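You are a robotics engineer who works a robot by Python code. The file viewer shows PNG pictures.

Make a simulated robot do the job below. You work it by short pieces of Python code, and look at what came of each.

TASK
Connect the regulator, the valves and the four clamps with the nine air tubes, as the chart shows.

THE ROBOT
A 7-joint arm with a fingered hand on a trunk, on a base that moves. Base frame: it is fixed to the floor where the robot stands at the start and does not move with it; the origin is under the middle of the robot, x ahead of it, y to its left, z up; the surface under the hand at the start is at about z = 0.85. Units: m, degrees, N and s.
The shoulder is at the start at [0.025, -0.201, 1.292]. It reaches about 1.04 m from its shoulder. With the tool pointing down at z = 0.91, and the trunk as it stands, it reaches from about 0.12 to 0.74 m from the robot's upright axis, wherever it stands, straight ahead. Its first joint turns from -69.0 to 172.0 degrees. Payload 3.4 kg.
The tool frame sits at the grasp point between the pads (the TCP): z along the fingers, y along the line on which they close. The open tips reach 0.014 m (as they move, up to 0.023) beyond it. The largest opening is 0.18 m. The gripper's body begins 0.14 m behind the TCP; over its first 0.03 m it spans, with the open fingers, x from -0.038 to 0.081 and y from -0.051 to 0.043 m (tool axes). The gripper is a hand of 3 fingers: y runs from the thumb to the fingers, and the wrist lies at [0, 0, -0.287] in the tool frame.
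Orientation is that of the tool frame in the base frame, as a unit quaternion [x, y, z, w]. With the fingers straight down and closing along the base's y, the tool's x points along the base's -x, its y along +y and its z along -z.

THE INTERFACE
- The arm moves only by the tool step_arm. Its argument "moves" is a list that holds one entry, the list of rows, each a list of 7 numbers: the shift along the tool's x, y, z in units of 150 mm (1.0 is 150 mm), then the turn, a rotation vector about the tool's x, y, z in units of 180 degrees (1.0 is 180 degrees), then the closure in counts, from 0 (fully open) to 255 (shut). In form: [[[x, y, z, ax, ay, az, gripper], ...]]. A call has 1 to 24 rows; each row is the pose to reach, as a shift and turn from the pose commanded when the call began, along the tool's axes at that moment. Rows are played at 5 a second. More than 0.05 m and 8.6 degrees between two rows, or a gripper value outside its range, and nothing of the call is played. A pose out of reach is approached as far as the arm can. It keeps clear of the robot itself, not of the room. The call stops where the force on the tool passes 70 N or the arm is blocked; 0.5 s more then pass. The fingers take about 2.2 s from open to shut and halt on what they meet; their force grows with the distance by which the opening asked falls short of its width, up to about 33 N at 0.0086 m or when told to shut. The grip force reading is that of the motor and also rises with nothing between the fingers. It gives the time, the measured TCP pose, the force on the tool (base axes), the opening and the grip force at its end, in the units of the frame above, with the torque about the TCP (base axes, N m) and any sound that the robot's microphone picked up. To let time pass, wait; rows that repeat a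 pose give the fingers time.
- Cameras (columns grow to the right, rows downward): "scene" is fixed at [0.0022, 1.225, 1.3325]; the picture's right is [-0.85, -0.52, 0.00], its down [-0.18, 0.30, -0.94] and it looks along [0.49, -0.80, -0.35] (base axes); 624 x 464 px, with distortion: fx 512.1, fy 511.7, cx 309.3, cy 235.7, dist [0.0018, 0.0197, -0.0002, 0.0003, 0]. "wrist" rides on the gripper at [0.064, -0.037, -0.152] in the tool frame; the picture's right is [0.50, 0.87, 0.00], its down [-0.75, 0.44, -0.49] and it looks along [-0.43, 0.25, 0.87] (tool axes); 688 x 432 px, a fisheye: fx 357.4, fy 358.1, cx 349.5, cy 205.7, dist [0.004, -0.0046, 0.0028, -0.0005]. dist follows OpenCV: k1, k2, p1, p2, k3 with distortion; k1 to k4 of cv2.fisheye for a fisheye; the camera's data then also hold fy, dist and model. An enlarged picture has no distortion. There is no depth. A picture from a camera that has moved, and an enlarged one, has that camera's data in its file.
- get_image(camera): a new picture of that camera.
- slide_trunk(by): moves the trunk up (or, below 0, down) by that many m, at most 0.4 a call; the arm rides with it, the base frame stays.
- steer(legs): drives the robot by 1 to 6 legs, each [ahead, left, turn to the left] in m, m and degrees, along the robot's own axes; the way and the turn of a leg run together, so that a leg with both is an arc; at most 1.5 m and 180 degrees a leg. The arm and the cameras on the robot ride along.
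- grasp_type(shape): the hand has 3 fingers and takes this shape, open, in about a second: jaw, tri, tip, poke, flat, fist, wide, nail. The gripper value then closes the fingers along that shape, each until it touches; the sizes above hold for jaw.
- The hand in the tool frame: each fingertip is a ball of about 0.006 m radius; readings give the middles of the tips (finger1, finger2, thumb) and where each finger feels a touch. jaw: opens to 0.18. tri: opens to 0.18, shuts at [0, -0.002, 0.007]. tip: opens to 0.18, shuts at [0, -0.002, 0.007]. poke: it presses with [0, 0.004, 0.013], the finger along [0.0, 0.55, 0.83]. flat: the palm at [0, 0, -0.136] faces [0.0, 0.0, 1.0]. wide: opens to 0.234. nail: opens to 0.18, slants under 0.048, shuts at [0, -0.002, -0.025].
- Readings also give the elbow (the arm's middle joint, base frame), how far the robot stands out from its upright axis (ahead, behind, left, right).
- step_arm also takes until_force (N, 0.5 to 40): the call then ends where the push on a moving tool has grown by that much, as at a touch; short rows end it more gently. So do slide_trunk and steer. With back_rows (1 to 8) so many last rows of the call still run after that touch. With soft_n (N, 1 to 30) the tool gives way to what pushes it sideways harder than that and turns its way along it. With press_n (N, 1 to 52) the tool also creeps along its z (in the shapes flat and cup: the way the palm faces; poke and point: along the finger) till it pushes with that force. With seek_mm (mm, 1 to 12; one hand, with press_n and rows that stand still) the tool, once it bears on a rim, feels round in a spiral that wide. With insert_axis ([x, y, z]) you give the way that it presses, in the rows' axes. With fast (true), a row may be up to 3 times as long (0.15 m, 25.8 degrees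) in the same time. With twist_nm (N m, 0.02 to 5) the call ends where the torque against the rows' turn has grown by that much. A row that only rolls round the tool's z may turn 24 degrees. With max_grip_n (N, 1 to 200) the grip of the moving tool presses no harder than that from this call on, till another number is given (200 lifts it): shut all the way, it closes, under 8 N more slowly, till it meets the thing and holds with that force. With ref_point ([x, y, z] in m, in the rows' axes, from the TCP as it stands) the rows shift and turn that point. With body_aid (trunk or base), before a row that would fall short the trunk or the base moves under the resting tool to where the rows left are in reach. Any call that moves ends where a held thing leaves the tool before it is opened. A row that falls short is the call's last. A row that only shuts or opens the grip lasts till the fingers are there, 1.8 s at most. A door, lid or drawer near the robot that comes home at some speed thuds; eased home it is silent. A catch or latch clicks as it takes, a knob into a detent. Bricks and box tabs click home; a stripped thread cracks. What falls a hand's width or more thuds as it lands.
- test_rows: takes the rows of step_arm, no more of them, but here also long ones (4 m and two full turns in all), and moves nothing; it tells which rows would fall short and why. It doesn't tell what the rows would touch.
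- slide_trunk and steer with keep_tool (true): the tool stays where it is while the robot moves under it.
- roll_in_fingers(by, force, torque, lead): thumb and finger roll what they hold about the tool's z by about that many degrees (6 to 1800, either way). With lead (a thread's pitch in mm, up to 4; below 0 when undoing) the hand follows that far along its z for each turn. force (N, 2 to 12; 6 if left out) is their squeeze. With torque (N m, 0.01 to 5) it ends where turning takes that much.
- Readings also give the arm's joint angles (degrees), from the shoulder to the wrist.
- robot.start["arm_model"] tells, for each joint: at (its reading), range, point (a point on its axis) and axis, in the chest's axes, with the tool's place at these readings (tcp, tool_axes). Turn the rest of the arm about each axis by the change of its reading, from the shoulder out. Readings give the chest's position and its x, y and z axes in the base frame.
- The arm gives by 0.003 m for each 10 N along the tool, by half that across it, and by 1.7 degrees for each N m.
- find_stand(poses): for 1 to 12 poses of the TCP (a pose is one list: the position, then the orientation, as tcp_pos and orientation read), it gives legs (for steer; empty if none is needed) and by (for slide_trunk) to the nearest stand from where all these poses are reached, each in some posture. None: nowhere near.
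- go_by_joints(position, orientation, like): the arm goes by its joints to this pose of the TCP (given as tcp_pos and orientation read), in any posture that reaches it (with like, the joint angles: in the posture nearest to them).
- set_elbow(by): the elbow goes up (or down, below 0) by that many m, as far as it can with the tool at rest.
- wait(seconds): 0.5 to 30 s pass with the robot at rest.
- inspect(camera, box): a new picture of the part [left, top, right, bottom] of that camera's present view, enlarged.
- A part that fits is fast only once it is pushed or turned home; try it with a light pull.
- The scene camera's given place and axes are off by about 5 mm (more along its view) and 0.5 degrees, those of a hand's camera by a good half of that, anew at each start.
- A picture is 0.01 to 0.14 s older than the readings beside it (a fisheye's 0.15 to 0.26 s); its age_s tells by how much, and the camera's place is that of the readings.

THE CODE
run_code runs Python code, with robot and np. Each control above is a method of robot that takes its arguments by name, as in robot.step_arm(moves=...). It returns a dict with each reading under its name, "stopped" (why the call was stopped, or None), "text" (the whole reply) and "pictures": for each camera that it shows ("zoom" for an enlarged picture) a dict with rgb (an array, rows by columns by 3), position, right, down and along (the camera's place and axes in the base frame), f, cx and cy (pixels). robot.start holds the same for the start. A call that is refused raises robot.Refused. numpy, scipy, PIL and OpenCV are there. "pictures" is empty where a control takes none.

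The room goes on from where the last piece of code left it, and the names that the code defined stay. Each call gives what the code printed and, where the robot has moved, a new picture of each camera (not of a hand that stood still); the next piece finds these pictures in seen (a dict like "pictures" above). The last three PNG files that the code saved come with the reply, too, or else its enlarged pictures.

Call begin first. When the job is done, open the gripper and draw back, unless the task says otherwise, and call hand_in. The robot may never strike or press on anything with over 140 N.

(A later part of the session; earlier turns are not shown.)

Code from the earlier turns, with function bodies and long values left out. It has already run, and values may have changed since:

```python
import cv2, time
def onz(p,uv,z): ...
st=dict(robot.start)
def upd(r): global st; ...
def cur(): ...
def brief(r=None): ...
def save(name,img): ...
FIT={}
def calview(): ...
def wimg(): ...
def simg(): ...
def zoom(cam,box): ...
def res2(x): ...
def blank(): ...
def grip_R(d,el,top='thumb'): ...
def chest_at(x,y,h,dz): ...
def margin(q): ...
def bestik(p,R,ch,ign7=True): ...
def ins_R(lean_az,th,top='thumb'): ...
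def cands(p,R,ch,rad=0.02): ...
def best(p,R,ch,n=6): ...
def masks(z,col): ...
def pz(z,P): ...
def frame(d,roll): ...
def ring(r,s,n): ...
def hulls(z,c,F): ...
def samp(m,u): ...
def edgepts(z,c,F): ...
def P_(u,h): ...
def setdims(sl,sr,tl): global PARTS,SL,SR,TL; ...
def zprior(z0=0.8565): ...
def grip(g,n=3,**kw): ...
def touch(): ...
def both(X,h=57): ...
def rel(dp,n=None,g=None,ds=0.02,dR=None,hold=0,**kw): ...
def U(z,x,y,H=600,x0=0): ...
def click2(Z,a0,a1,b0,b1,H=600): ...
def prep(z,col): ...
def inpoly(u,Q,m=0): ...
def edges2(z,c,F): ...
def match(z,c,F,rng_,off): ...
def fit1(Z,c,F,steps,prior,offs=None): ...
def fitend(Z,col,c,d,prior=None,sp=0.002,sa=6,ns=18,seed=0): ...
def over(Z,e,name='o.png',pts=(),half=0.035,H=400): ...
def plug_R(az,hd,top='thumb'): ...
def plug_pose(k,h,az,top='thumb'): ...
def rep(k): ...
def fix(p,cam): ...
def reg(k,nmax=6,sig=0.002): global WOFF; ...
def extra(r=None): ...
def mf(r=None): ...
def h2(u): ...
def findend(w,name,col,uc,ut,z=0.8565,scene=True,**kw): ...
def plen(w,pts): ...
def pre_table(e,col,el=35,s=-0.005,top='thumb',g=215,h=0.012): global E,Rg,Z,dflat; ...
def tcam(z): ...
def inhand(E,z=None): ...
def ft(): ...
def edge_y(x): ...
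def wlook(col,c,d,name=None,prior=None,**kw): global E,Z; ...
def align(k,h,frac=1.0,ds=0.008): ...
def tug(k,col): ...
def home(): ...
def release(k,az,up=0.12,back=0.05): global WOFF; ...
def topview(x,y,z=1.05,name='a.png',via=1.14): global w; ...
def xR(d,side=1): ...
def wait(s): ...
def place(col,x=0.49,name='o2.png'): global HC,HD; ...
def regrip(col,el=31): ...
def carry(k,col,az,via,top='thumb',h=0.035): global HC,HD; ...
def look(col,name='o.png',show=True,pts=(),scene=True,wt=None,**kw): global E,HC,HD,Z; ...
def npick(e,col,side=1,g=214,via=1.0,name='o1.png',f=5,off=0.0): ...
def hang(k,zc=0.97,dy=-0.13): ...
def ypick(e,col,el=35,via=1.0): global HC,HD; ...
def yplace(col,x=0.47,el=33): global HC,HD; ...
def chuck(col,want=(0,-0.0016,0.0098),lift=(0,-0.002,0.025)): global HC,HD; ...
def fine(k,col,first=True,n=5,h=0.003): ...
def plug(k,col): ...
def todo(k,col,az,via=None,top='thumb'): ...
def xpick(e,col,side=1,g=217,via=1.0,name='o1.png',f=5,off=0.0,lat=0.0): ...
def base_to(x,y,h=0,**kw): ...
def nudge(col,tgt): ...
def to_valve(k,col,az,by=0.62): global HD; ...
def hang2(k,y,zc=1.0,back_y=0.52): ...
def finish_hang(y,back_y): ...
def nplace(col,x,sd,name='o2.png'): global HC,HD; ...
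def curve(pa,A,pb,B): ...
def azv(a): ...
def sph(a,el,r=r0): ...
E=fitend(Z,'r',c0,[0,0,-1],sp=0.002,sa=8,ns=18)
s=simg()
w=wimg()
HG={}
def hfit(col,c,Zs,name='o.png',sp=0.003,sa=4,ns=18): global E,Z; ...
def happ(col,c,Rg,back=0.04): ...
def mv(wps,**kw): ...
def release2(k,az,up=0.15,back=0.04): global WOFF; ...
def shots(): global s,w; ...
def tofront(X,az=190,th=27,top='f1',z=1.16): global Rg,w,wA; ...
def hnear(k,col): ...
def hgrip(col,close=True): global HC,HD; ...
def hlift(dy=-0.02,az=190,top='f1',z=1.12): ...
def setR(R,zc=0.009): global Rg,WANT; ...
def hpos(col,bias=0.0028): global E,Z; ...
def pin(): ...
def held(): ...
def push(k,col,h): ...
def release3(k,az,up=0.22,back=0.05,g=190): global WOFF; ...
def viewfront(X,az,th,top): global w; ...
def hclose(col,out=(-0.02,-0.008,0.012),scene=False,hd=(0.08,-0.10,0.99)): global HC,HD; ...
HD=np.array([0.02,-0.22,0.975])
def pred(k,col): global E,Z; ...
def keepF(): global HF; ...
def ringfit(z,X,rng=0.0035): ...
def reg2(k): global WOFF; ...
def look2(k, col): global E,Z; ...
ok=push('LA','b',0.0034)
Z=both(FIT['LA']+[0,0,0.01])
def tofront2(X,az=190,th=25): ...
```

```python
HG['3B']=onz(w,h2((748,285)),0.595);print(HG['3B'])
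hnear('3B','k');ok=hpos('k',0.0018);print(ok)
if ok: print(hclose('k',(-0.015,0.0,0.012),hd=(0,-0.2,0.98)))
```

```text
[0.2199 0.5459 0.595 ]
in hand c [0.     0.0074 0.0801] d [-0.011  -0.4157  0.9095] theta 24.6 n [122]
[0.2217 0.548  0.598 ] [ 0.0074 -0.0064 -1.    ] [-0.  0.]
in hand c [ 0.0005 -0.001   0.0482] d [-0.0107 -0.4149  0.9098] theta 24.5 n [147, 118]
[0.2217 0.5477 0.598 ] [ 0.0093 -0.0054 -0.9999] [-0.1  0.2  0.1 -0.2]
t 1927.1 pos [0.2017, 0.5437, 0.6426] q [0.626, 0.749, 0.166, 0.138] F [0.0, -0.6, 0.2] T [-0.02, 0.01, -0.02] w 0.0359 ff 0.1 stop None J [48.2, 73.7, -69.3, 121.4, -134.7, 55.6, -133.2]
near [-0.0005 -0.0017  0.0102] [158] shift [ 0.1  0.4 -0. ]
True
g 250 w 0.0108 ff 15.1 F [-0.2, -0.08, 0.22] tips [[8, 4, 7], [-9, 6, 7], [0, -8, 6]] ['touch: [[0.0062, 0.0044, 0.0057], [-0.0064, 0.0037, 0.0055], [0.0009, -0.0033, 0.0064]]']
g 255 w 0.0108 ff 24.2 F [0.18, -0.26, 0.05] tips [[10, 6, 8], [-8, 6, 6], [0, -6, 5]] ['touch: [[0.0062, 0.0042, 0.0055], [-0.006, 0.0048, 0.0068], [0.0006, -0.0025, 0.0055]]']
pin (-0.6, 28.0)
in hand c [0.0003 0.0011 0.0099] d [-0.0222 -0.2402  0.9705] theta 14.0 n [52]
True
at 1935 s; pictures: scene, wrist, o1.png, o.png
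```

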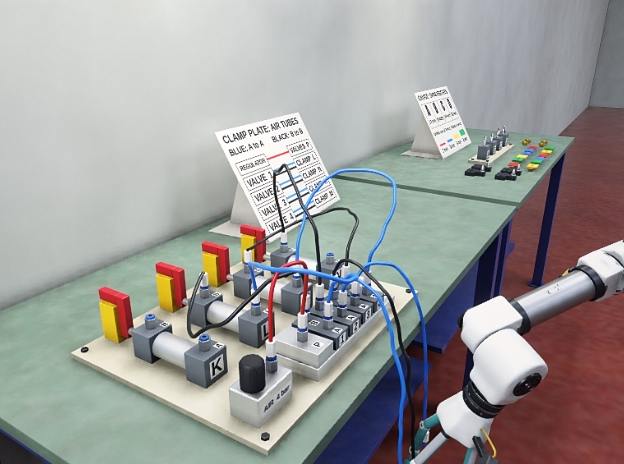

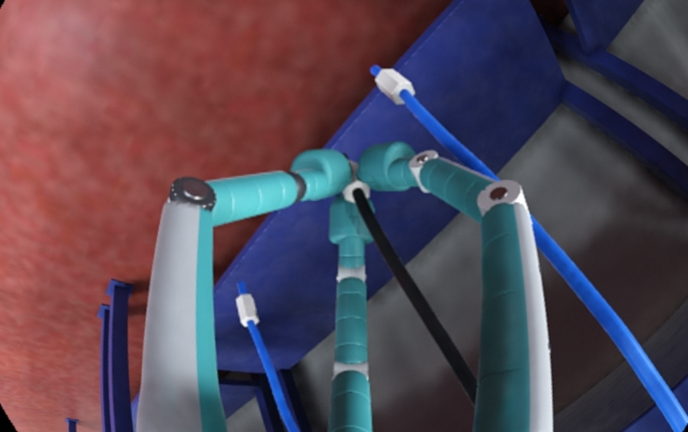

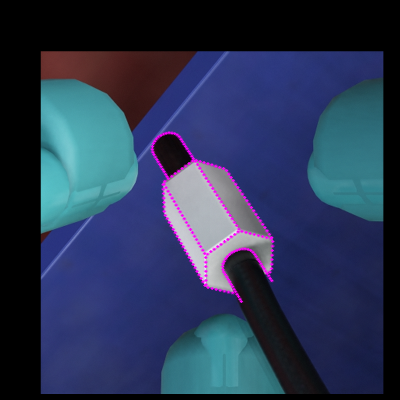

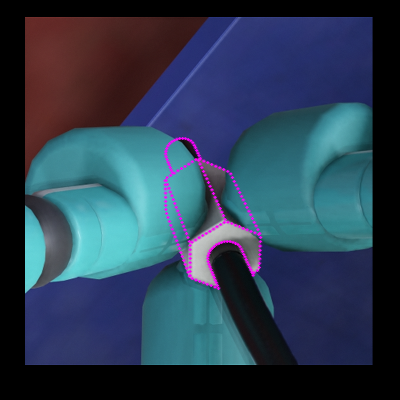

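```python
HG.pop('3B')
ok=hlift(0.0,az=180,top='thumb',z=1.13) and held()
if ok:
    ok=mv([([0.19,0.66,1.16],ins_R(145,0))]) and held();base_to(-0.17,0.88);ok=ok and held()
if ok:
    ok=mv([([0.34,0.76,1.17],ins_R(105,0))]) and held();base_to(-0.06,0.88);ok=ok and held()
if ok:
    ok=mv([([0.54,0.77,1.13],ins_R(65,5))]) and held()
if ok: look('k',sa=8,ns=30)
brief()
```

```text
t 1942.5 pos [0.1396, 0.5468, 1.1307] q [0.707, 0.708, -0.002, -0.002] F [-1.1, -0.3, 0.5] T [-0.01, 0.0, 0.03] w 0.0114 ff 24.3 stop None J [78.3, 63.8, -58.0, 113.7, -86.6, 111.7, -130.9]
g 255 w 0.0114 ff 24.3 F [-1.1, -0.3, 0.5] tips [[10, 6, 8], [-8, 6, 6], [0, -6, 5]] ['touch: [[0.0056, 0.0041, 0.006], [-0.0065, 0.0054, 0.0062], [-0.0001, -0.0029, 0.0049]]']
pin (-0.6, 28.0) True
pin (-0.6, 28.0) True
base [-0.1704, 0.8811, 0.2] None
pin (-0.6, 28.0) True
pin (-0.2, 28.3) True
base [-0.0612, 0.868, -0.3] None
pin (-0.2, 28.3) True
pin (-0.2, 27.5) True
in hand c [0.0005 0.0022 0.0097] d [-0.0135 -0.2334  0.9723] theta 13.5 n [45, 73]
t 1953.8 pos [0.5399, 0.777, 1.133] q [0.975, -0.215, -0.007, 0.047] F [-0.3, 0.7, -0.3] T [0.01, -0.04, 0.02] w 0.0113 ff 24.3 stop None J [92.1, 25.0, -80.3, 70.0, -94.5, 105.4, -20.9]
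at 1954 s; pictures: scene, wrist, o.png
```

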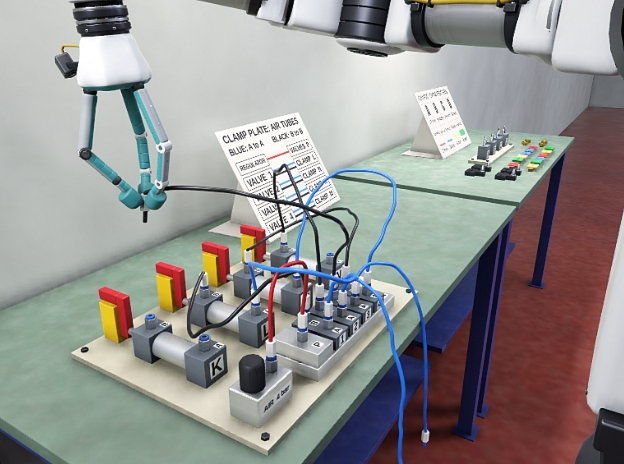

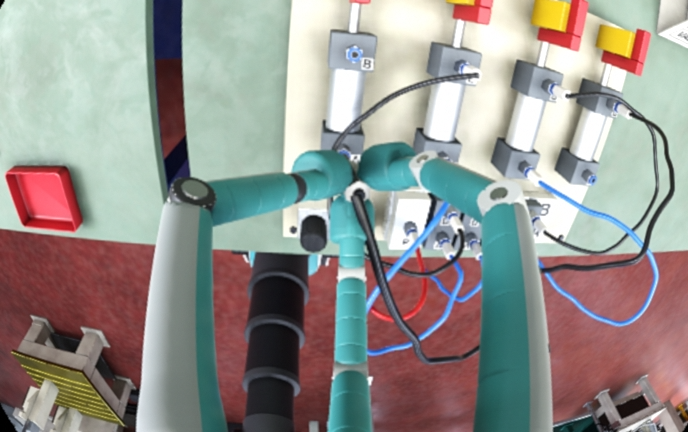

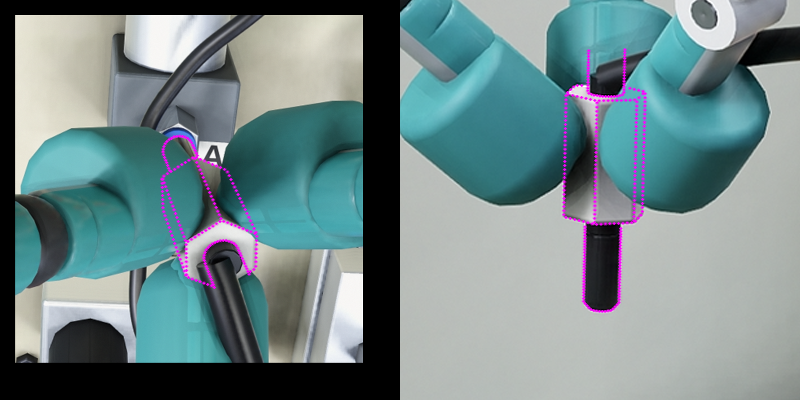

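```python
grip(255,3,max_grip_n=33)
ok=carry('KB','k',92,[([0.57,0.765,1.11],plug_R(92,HD))]);print(ok)
if ok and held():
    wait(1.5);look('k',sp=0.001,sa=4,ns=12);rep('KB')
```

```text
t 1958.7 pos [0.5783, 0.762, 1.0006] q [0.993, 0.017, 0.008, 0.118] F [-1.1, -0.1, -0.6] T [-0.04, -0.01, -0.04] w 0.0114 ff 33.2 stop None J [87.8, 19.7, -92.9, 62.8, -101.4, 94.0, -49.0]
g 255 w 0.0114 ff 33.2 F [0.18, 0.24, -0.18] tips [[10, 6, 8], [-9, 7, 6], [-1, -5, 4]] ['touch: [[0.0057, 0.0046, 0.0062], [-0.0057, 0.0056, 0.006], [0.0001, -0.0016, 0.0057]]']
reg ['KB', 'KA'] WOFF [-0.3 -1.9 -0.1] res [0.0, 0.3]
in hand c [0.0006 0.002  0.0099] d [-0.0203 -0.2552  0.9667] theta 14.8 n [52, 68]
tip-hole mm [ 0.2 -0.1 34.7] tilt [-0.5  1.2] offs [ 0.1  0.1 -0.1  0.1]
True
pin (-1.2, 27.8) True
in hand c [0.0006 0.002  0.0099] d [-0.02   -0.2548  0.9668] theta 14.8 n [52, 69]
tip-hole mm [ 0.2 -0.1 34.7] tilt [-0.5  1.2] offs [ 0.1  0.1 -0.1  0. ]
at 1960 s; pictures: scene, wrist, o.png
```

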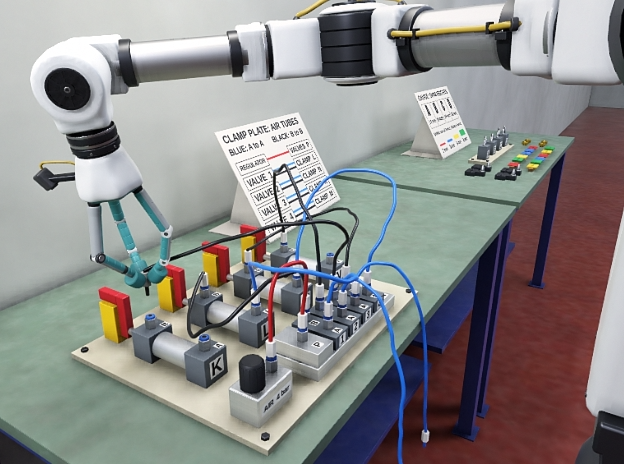

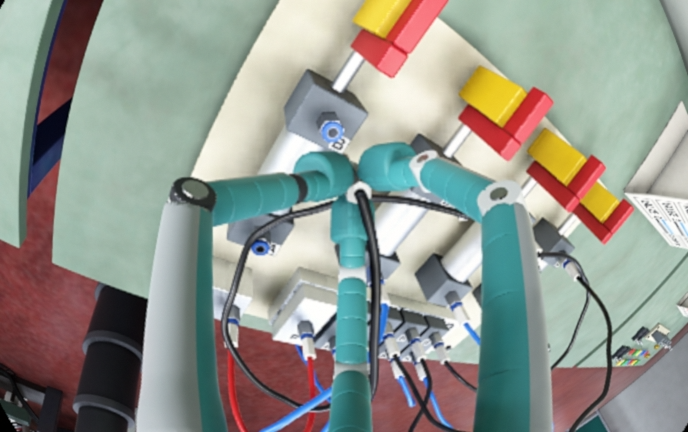

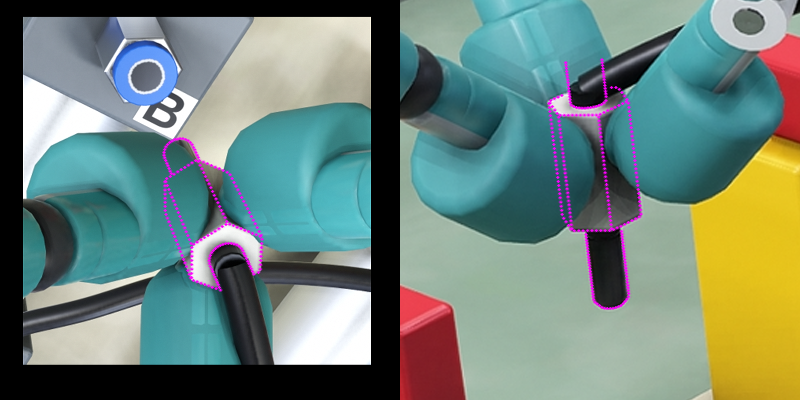

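```python
def fine2(k,col,n=4):
    keepF();align(k,0.018);reg2(k);look2(k,col)
    for i in range(n):
        align(k,0.003);reg2(k);look2(k,col)
        if np.linalg.norm((E['tip']-FIT[k])[:2])<0.0006: return True
    return False
print(fine2('KB','k'));ft()
```

```text
ring 49.6 [0.86 0.04 3.6 ] WOFF [-1.1 -1.9 -0.1]
tip-hole mm [-0.1  0.4 18.9] tilt [0.  0.2] offs [0. 0. 0. 0.]
n [48, 62] dc [0.3 0.3 0.6]
tip-hole mm [ 0.2  0.9 19.4] tilt [0.2 0.4] offs [ 0.1  0.1 -0.3  0.3]
ring 32.5 [-0.61  0.68  3.4 ] WOFF [-0.5 -2.6 -0.1]
tip-hole mm [-0.4 -0.9  1.9] tilt [ 0.1 -0.2] offs [0. 0. 0. 0.]
n [50, 52] dc [0.3 0.4 0.7]
tip-hole mm [-0.  -0.3  2.6] tilt [0.2 0.1] offs [ 0.1  0.1 -0.3  0.3]
True
g 255 w 0.0114 ff 33.4 F [0.14, 0.26, -0.61] tips [[10, 6, 8], [-9, 7, 6], [-1, -5, 4]] ['touch: [[0.0056, 0.0046, 0.0053], [-0.0058, 0.0056, 0.0059], [0.0001, -0.0021, 0.0048]]']
at 1962 s; pictures: scene, wrist, o1.png
```

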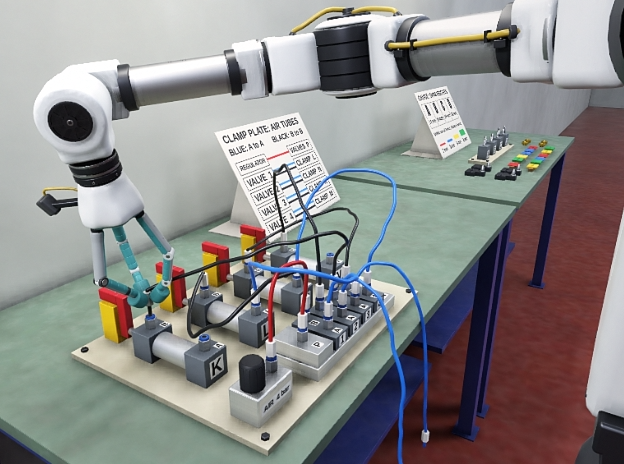

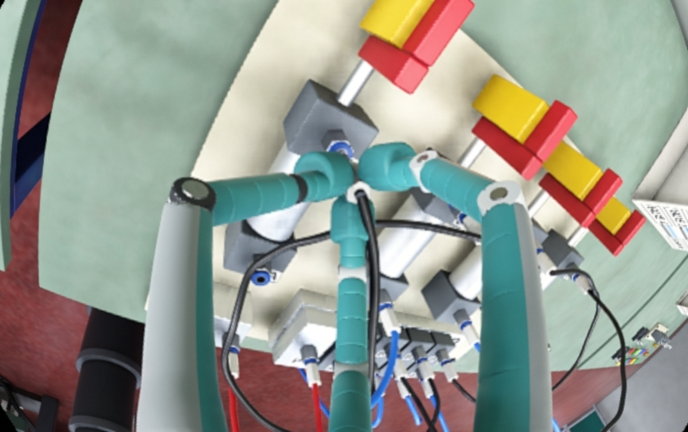

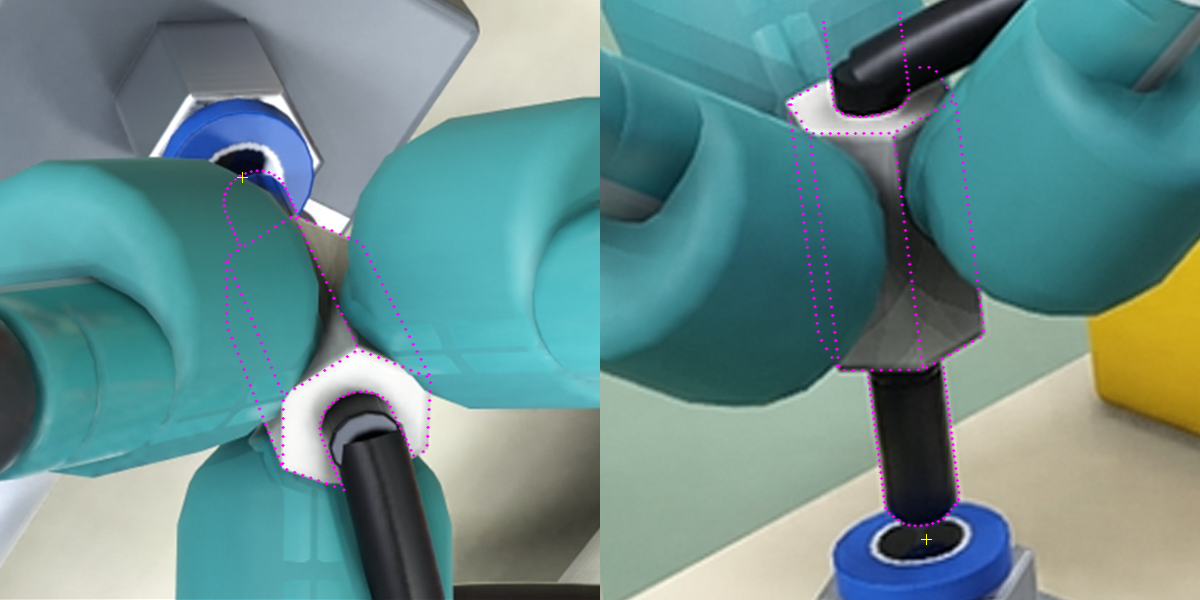

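```python
rel([0.0001,0.0003,0],n=1,hold=1);ok=push('KB','k',0.0028);print(ok)
Z=both(FIT['KB']+[0,0,0.01]);over(Z,None,'o2.png')
if ok: print(release3('KB',110,g=205));wait(1.5);shots()
```

```text
mouth [0.25, 0.63, 1.19]
5 2.49 | 7 3.59 | 9 3.3 | 11 5.25 | 13 7.38 | 15 8.98 | 17 8.49 heard: snap | home [0.35, 0.38, 13.81]
pull [0.65, 0.77, -3.99] [] hand rose 1.6
True
t 1990.0 pos [0.5581, 0.8126, 1.1675] q [0.991, 0.017, 0.01, 0.131] F [-0.1, 0.3, -0.3] T [0.0, -0.03, 0.0] w 0.0354 ff 0.0 stop None J [102.1, 13.9, -92.8, 61.4, -91.8, 105.5, -46.7]
True
at 1991 s; pictures: scene, wrist, o2.png, a.png, b.png
```

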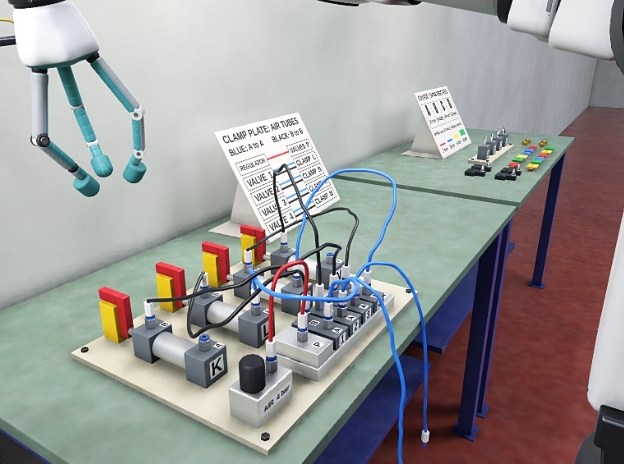

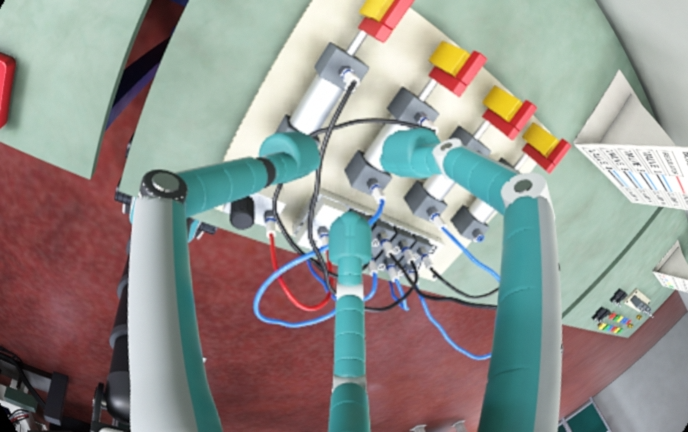

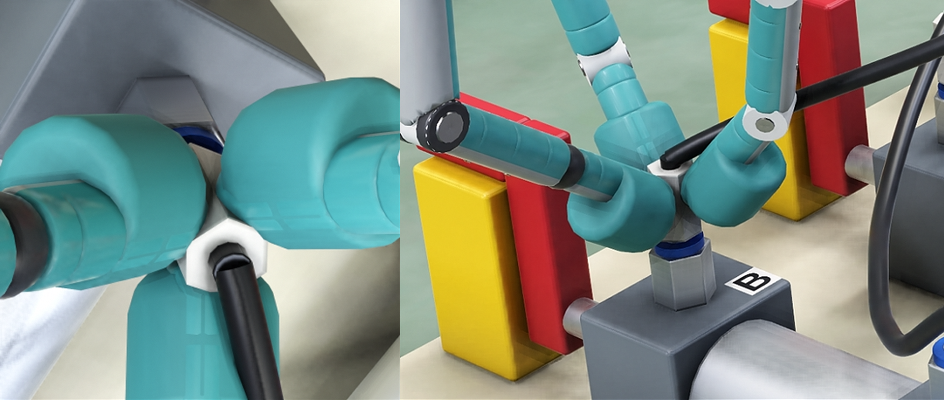

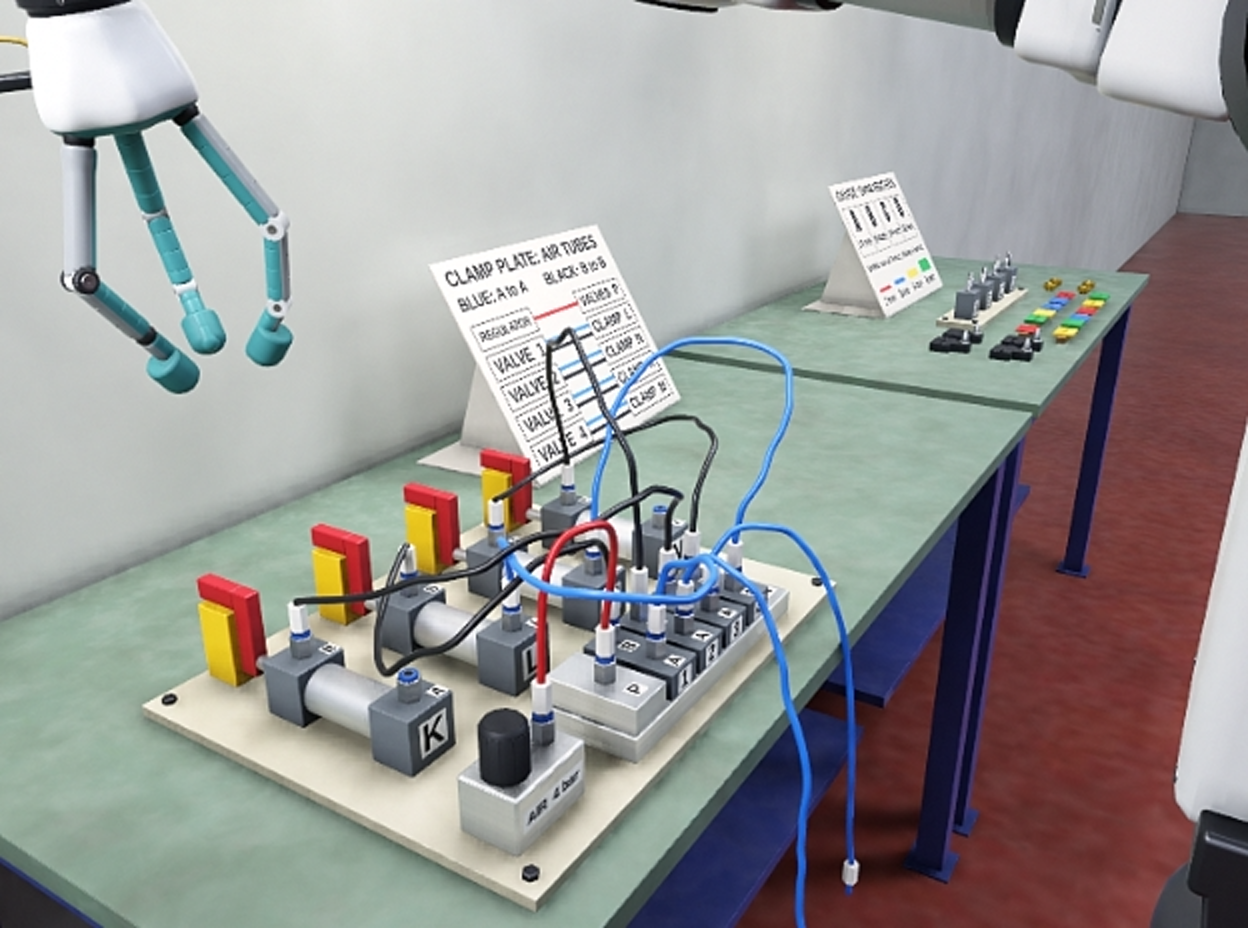

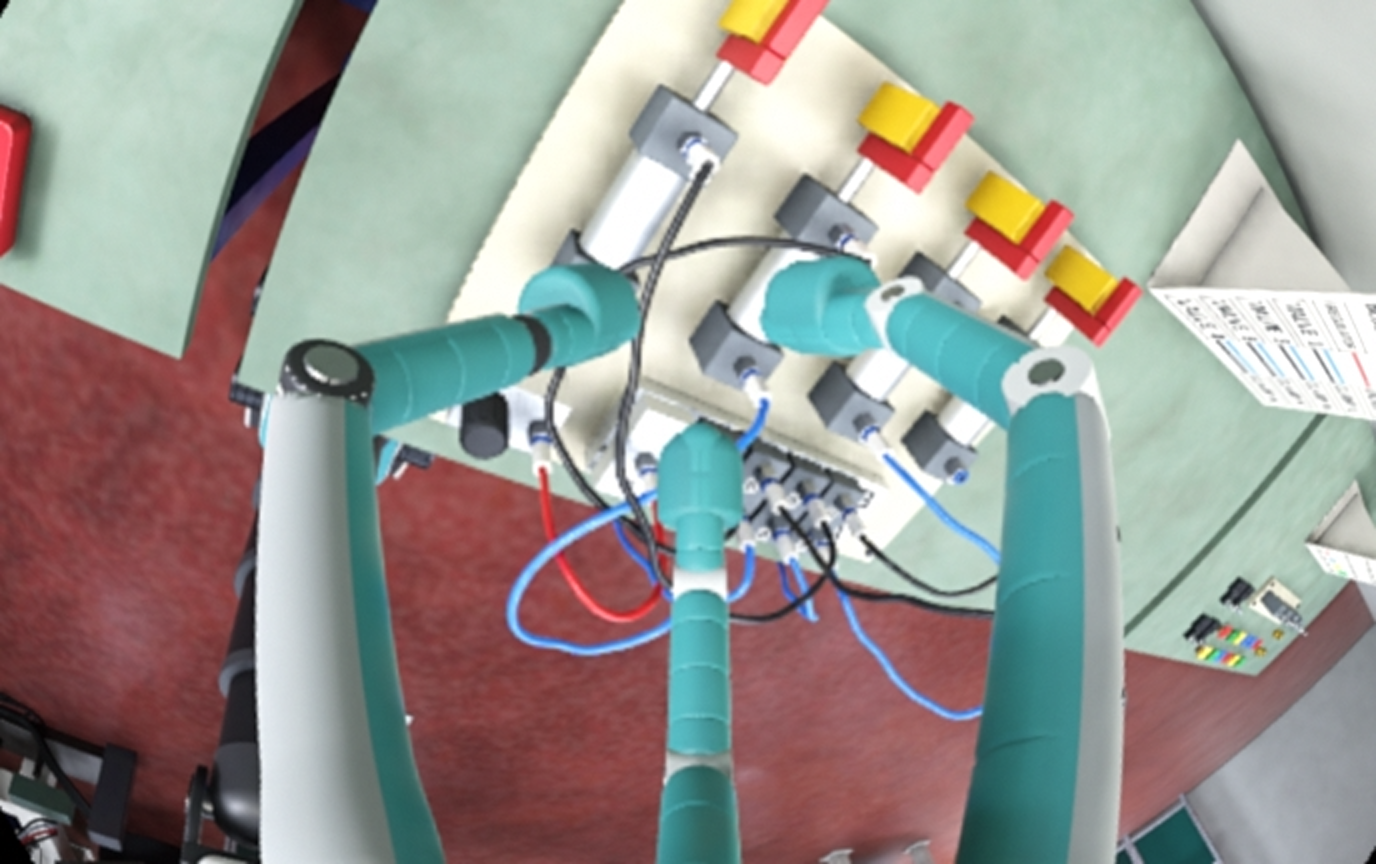

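```python
print('3B');C3B=curve(w,[(690,195),(665,250),(645,305),(632,370),(620,440),(628,490),(650,540),(665,580),(740,620),(790,605),(825,570)],s,[(297,602),(340,599),(380,593),(420,580),(460,573),(490,562),(520,542),(550,535),(580,528),(610,512),(650,490),(680,495),(668,510),(668,545)])
print('1A');C1A=curve(w,[(755,430),(640,500),(570,535),(520,590),(520,632),(585,652),(660,628)],s,[(510,590),(502,545),(510,560),(530,580),(570,592),(620,597),(680,600),(710,585),(712,565),(690,560),(665,570),(658,600)])
```

```text
3B
[0.5609 0.7635 0.9634] 0.1
[0.5308 0.7629 0.9731] 0.1
[0.502 0.76  0.983] 0.1
[0.4706 0.7523 0.996 ] 0.1
[0.4353 0.7423 1.0091] 0.1
[0.4119 0.7258 1.0188] 0.2
[0.3918 0.7025 1.0311] 0.0
[0.3687 0.6797 1.036 ] 0.1
[0.3414 0.6014 1.0285] 0.1
[0.3563 0.5633 1.0186] 0.0
[0.3776 0.536  0.9961] 0.0
1A
[0.455  0.6517 0.978 ] 0.0
[0.4056 0.714  1.0157] 0.0
[0.3822 0.7492 1.0342] 0.0
[0.3263 0.7555 1.0307] 0.1
[0.287  0.7393 1.03  ] 0.0
[0.285  0.6924 1.0336] 0.0
[0.296  0.6346 1.008 ] 0.0
at 1991 s; pictures: none, as the robot has not moved
```

```python
HG['3A']=np.array([0.2335,0.408,0.588]);print(tofront2(HG['3A']))
Z=both(HG['3A'],57);e=fitend(Z,'b',HG['3A'],[0,0,-1],sp=0.003,sa=3,ns=24);over(Z,e,'o.png');print(e['c'],e['n'],e['offs']*1000)
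```

```text
base [-0.2664, 0.685, -0.1] None
t 2006.7 pos [0.1613, 0.4001, 0.6777] q [0.628, 0.747, 0.166, 0.142] F [0.6, 0.0, 0.4] T [0.04, 0.02, 0.0] w 0.0356 ff 0.0 stop None J [50.9, 81.6, -71.0, 131.2, -134.0, 56.5, -129.6]
True
[0.2337 0.4096 0.588 ] [20, 137] [[-0.4085 -0.6788]
 [-0.356  -0.6617]]
at 2007 s; pictures: scene, wrist, b.png, o.png
```

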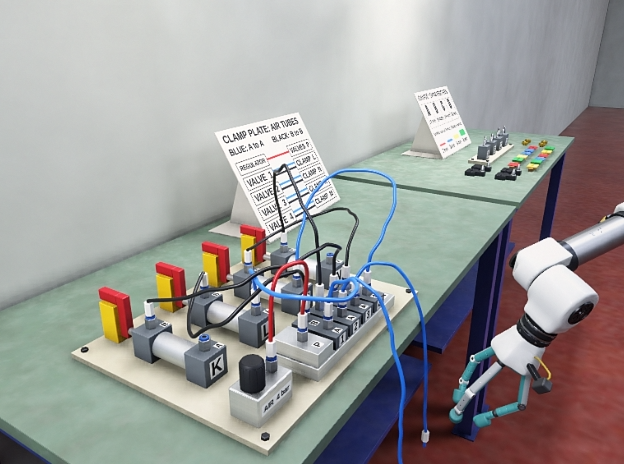

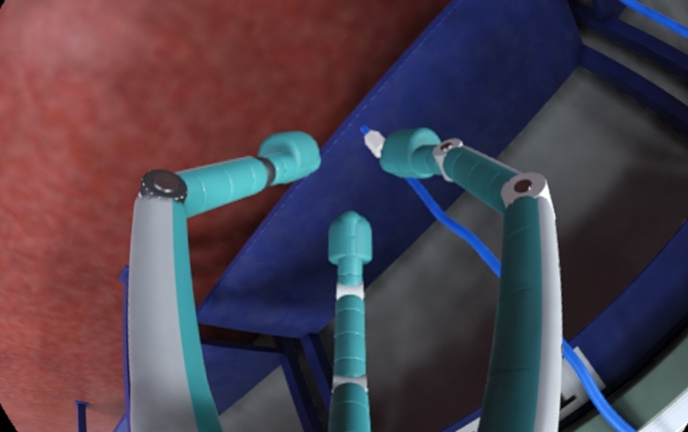

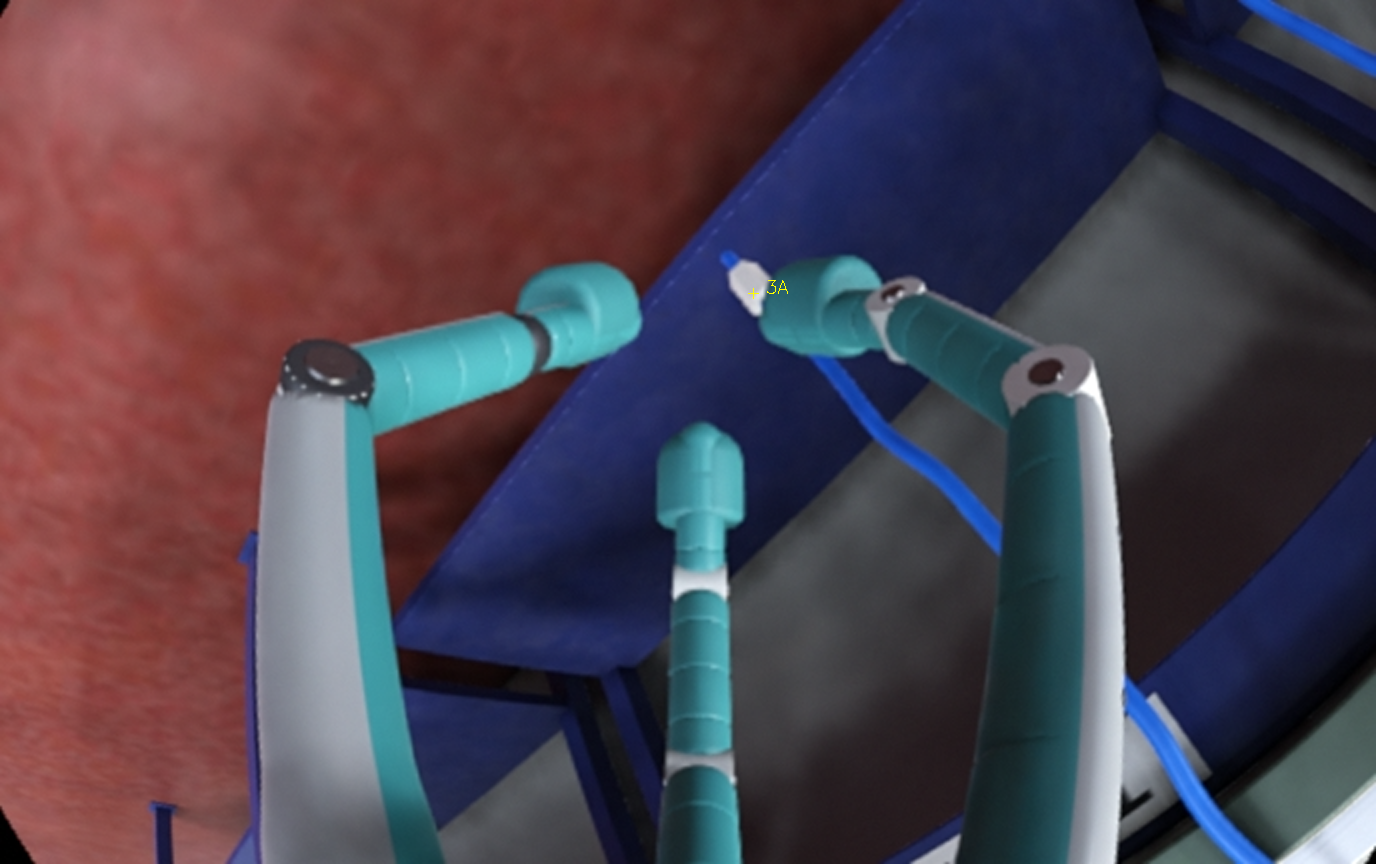

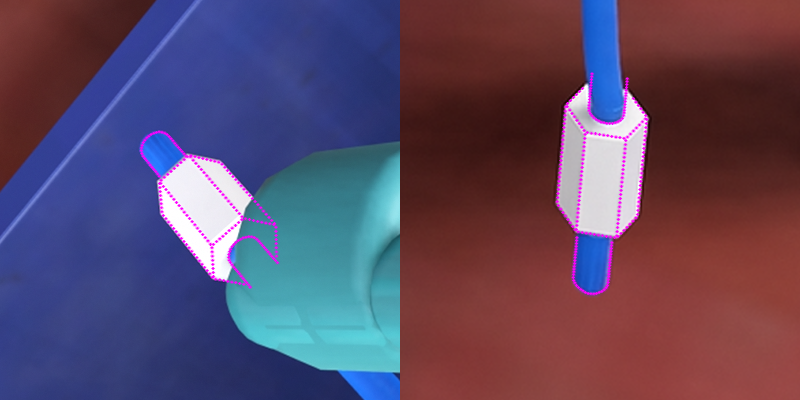

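```python
HG['3A']=e['c'].copy();hnear('3A','b');ok=hpos('b',0.002);print(ok)
if ok: print(hclose('b',(-0.015,0.0,0.012),scene=True,hd=(0,-0.2,0.98)))
```

```text
in hand c [0.002  0.0034 0.0781] d [-0.0251 -0.4229  0.9058] theta 25.1 n [59]
[0.2292 0.4097 0.5916] [ 0.0034 -0.0266 -0.9996] [0. 0.]
in hand c [ 0.0007 -0.0021  0.0458] d [-0.0245 -0.4264  0.9042] theta 25.3 n [72, 59]
[0.2299 0.4103 0.5915] [-0.0003 -0.0252 -0.9997] [ 0.8 -0.1 -0.8  0.1]
t 2011.0 pos [0.2133, 0.4058, 0.6324] q [0.627, 0.748, 0.165, 0.14] F [0.0, -0.1, -0.3] T [-0.01, -0.03, 0.01] w 0.0356 ff 0.0 stop None J [50.2, 73.0, -71.3, 119.6, -134.6, 54.7, -133.5]
near [ 0.0011 -0.0008  0.0095] [90] shift [ 0.4  1.6 -0.2]
near [ 0.0002 -0.0015  0.008 ] [90] shift [ 0.8 -0.6  0.9]
near [-0.0006 -0.0013  0.0102] [78] shift [-0.2  1.  -0.6]
True
g 250 w 0.0147 ff 15.5 F [-0.37, 0.01, -0.13] tips [[8, 5, 7], [-8, 6, 5], [0, -11, 5]] ['touch: [[0.0046, 0.0033, 0.0054], [-0.0052, 0.0033, 0.0046], [-0.0008, -0.0063, 0.0064]]']
g 255 w 0.0147 ff 24.3 F [-0.14, 0.06, -0.07] tips [[8, 5, 7], [-8, 6, 5], [0, -10, 5]] ['touch: [[0.0042, 0.0043, 0.0051], [-0.005, 0.0036, 0.0051], [-0.0006, -0.0053, 0.0055]]']
pin (-0.7, 29.4)
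in hand c [-0.0003 -0.0007  0.0114] d [-0.007  -0.2335  0.9723] theta 13.5 n [38, 62]
True
at 2021 s; pictures: scene, wrist, o1.png, o.png
```

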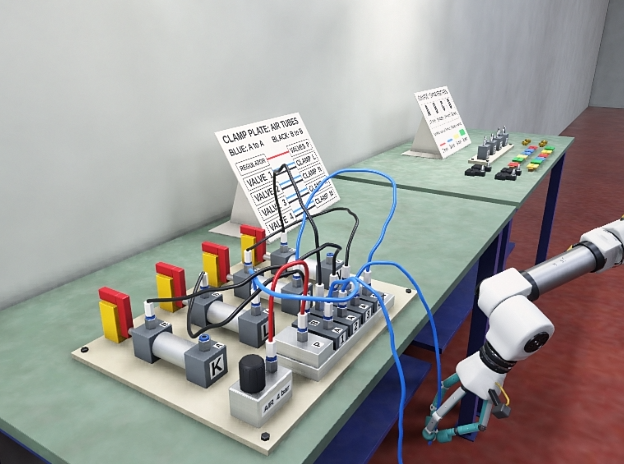

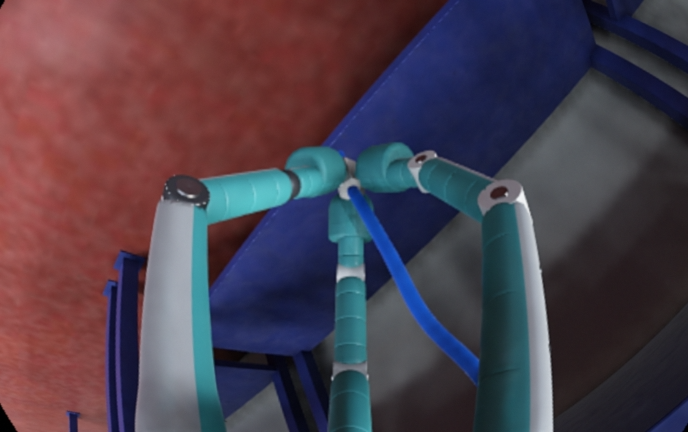

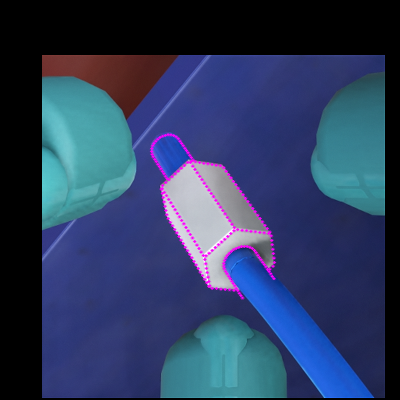

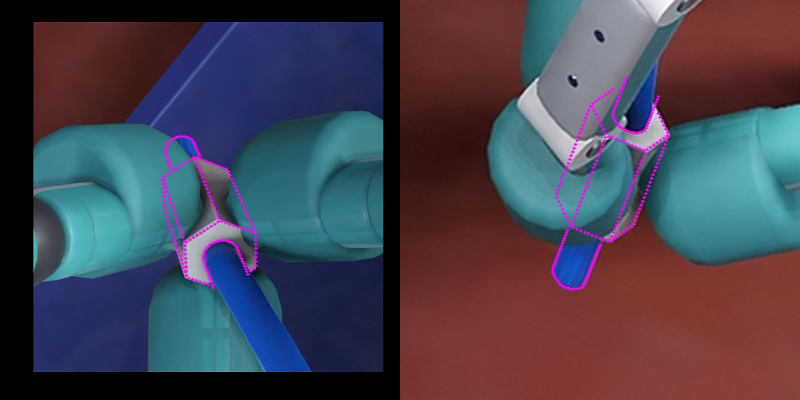

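```python
HG.pop('3A');HC=np.array([0,0,0.0098])
ok=hlift(0.03,az=185,top='thumb',z=1.13) and held()
if ok:
    base_to(-0.24,0.84);ok=held() and mv([([0.21,0.66,1.17],ins_R(140,0))]) and held()
if ok:
    base_to(-0.13,0.90);ok=held() and mv([([0.36,0.78,1.16],ins_R(95,0))]) and held()
if ok:
    ok=mv([([0.45,0.82,1.10],ins_R(60,5)),([0.468,0.825,1.03],plug_R(48,HD))]) and held()
if ok: look('b',sa=8,ns=30)
brief()
```

```text
t 2028.9 pos [0.1415, 0.4402, 1.1327] q [0.676, 0.737, -0.003, -0.002] F [-1.1, -0.1, -0.3] T [0.0, 0.03, 0.0] w 0.0144 ff 24.0 stop None J [81.2, 61.0, -62.4, 114.5, -85.9, 110.0, -131.8]
g 255 w 0.0144 ff 24.0 F [-1.1, -0.1, -0.3] tips [[8, 5, 7], [-8, 5, 6], [0, -10, 5]] ['touch: [[0.0049, 0.0042, 0.0051], [-0.0043, 0.0037, 0.0044], [-0.0002, -0.0056, 0.0063]]']
pin (-0.4, 29.1) True
base [-0.2403, 0.8331, 0.1] None
pin (-0.4, 28.3) True
pin (-1.2, 28.4) True
base [-0.1368, 0.8986, -0.5] None
pin (-0.6, 27.1) True
pin (0.2, 28.3) True
pin (-0.3, 28.6) True
in hand c [-0.002  -0.0042  0.004 ] d [-0.3959 -0.1852  0.8994] theta 25.9 n [26, 13]
t 2040.9 pos [0.4681, 0.8166, 1.028] q [0.927, -0.358, -0.041, 0.109] F [0.1, 0.3, -0.1] T [-0.01, -0.04, 0.01] w 0.0147 ff 23.3 stop None J [91.0, 19.0, -93.6, 60.5, -89.7, 100.3, -6.8]
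at 2041 s; pictures: scene, wrist, o.png
```

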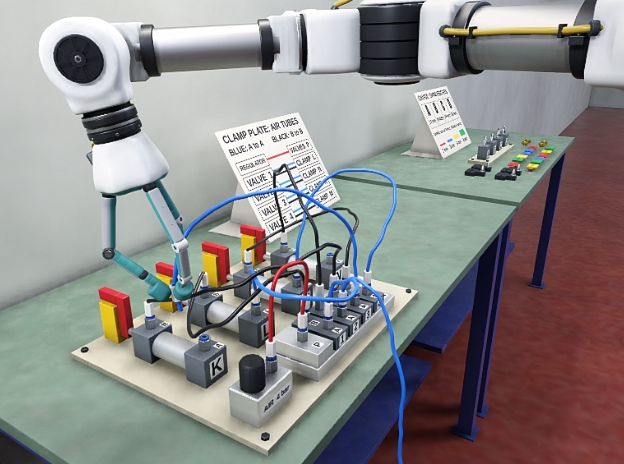

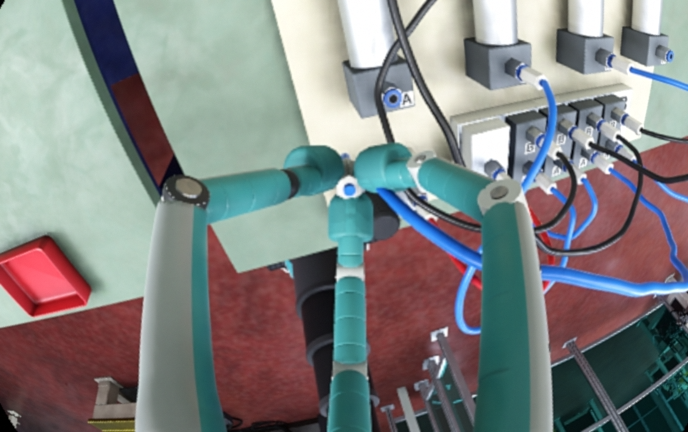

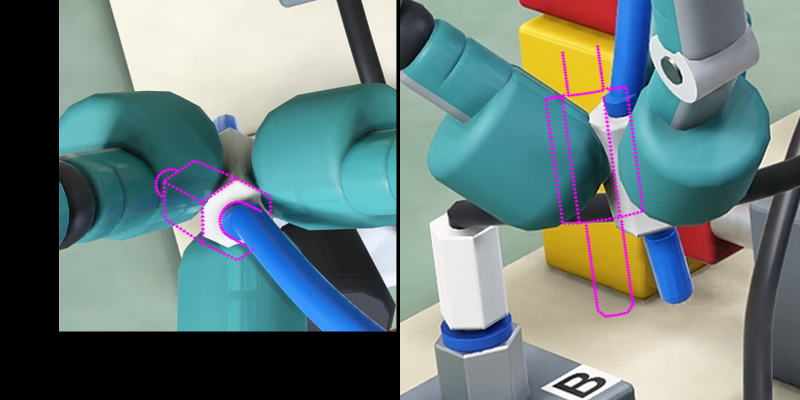

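```python
ims=[]
for i in range(2):
    wait(1.5);ft();Z=both(cur()[0],70);ims.append(np.hstack([cv2.resize(z['rgb'],(int(z['rgb'].shape[1]*420/z['rgb'].shape[0]),420)) for z in Z]))
save('a.png',np.vstack(ims));print(extra())
```

```text
g 255 w 0.0142 ff 24.2 F [0.14, 0.02, -0.3] tips [[7, 4, 5], [-8, 5, 5], [0, -10, 7]] ['touch: [[0.005, 0.0031, 0.0051], [-0.005, 0.004, 0.004], [-0.0005, -0.0072, 0.0059]]']
g 255 w 0.0142 ff 23.4 F [-0.07, -0.06, -0.14] tips [[7, 4, 5], [-8, 4, 5], [0, -10, 7]] ['touch: [[0.0057, 0.0027, 0.0042], [-0.0049, 0.0024, 0.0045], [0.0, -0.0069, 0.0067]]']
[]
at 2046 s; pictures: scene, wrist, a.png
```

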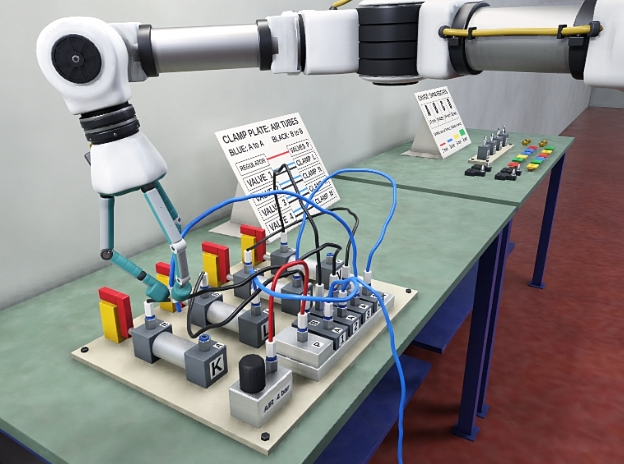

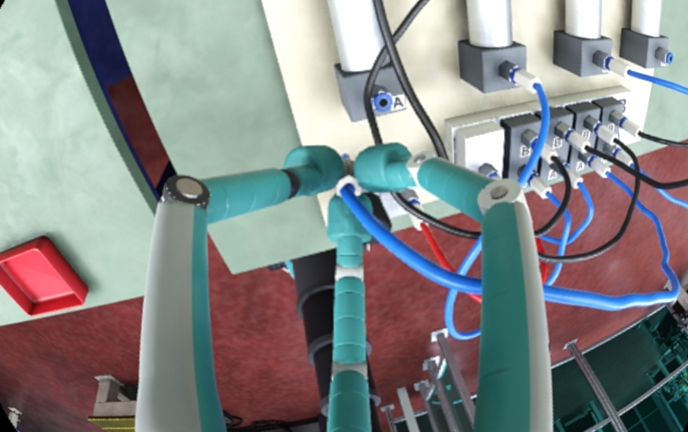

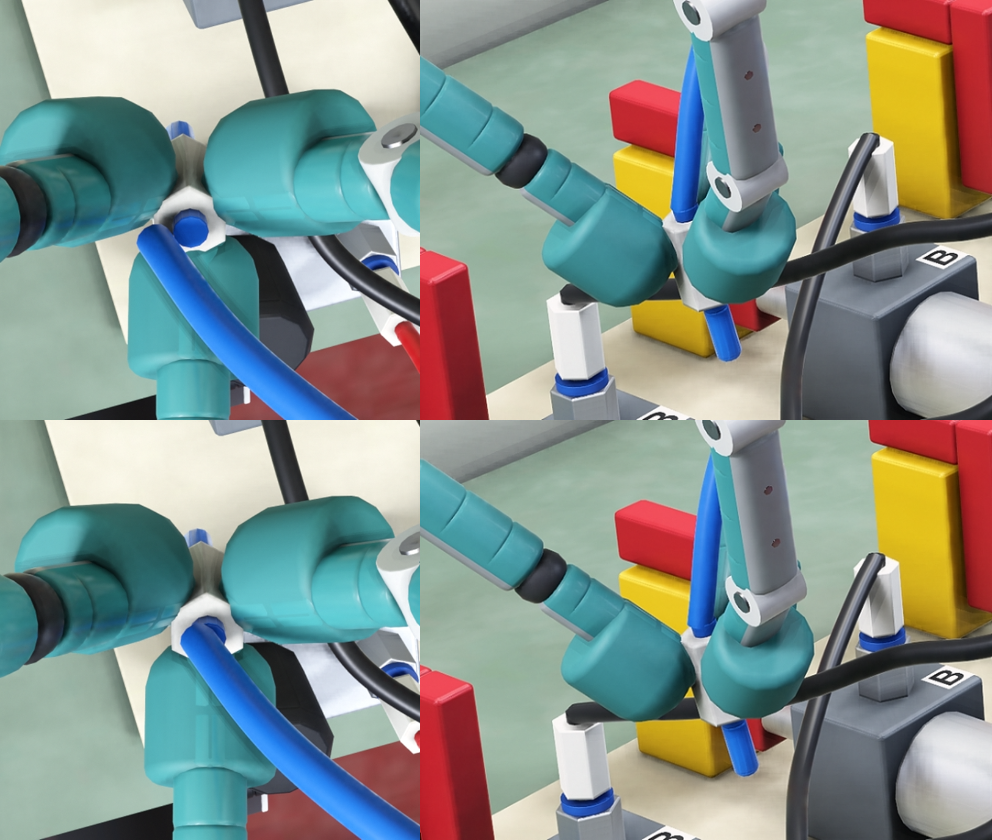

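```python
for i in range(8):
    r=wait(0.5);print(r['time'],r['tcp_pos'],r['robot x, y, heading'],r['chest position'],r['joint angles'],r['force'])
print(r['text'])
```

```text
2046.6 [0.4676, 0.8042, 1.0288] [-0.1292, 0.902, -0.4] [-0.1266, 0.8994, 1.3262] [90.9, 19.7, -93.6, 60.8, -89.7, 100.1, -7.3] [0.4, 0.0, 0.5]
2047.1 [0.4676, 0.8041, 1.0287] [-0.1292, 0.9019, -0.4] [-0.1266, 0.8994, 1.3262] [90.9, 19.7, -93.6, 60.8, -89.7, 100.1, -7.3] [-0.6, -0.8, 0.4]
2047.6 [0.4676, 0.804, 1.0287] [-0.1292, 0.9019, -0.4] [-0.1266, 0.8993, 1.3262] [90.9, 19.7, -93.6, 60.8, -89.7, 100.1, -7.3] [1.4, -0.7, -0.4]
2048.1 [0.4676, 0.8041, 1.0287] [-0.1291, 0.9019, -0.4] [-0.1266, 0.8992, 1.3262] [90.9, 19.7, -93.6, 60.8, -89.7, 100.1, -7.2] [-0.9, 0.0, -0.4]
2048.6 [0.4676, 0.8042, 1.0287] [-0.1292, 0.9019, -0.4] [-0.1266, 0.8992, 1.3262] [90.9, 19.7, -93.6, 60.8, -89.7, 100.1, -7.2] [0.9, 0.7, -0.8]
2049.1 [0.4676, 0.8042, 1.0287] [-0.1292, 0.9019, -0.4] [-0.1266, 0.8992, 1.3262] [90.9, 19.7, -93.6, 60.8, -89.7, 100.1, -7.2] [-0.4, 0.7, 0.2]
2049.7 [0.4676, 0.8042, 1.0287] [-0.1292, 0.9019, -0.4] [-0.1266, 0.8992, 1.3262] [90.9, 19.7, -93.6, 60.8, -89.7, 100.1, -7.2] [0.4, 0.9, -0.1]
2050.2 [0.4676, 0.8042, 1.0287] [-0.1292, 0.9019, -0.4] [-0.1266, 0.8992, 1.3262] [90.9, 19.7, -93.6, 60.8, -89.7, 100.1, -7.2] [-0.3, -0.2, -0.6]
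time: 2050.2
tcp_pos: [0.4676, 0.8042, 1.0287]
orientation: [0.927, -0.357, -0.041, 0.105]
force: [-0.3, -0.2, -0.6]
mean force: [0.11, 0.24, -0.04]
torque: [0.02, -0.02, 0.0]
gripper_width: 0.0143
finger_force: 24.2
shape: tri
fingertips: [[0.0072, 0.0045, 0.0054], [-0.0084, 0.0035, 0.0053], [0.0002, -0.0104, 0.0072]]
touch: [[0.0053, 0.0031, 0.006], [-0.0054, 0.0029, 0.0043], [-0.0001, -0.0061, 0.0056]]
joint angles: [90.9, 19.7, -93.6, 60.8, -89.7, 100.1, -7.2]
elbow: [0.2581, 0.5976, 1.3294]
trunk travel left (down, up): [-0.433, 0.109]
robot x, y, heading: [-0.1292, 0.9019, -0.4]
stands out: [0.737, 0.285, 0.267, 0.38]
chest position: [-0.1266, 0.8992, 1.3262]
chest axes: [[0.9999, -0.0066, -0.0108], [0.0066, 1.0, 0.003], [0.0108, -0.003, 0.9999]]
at 2050 s; pictures: scene, wrist
```

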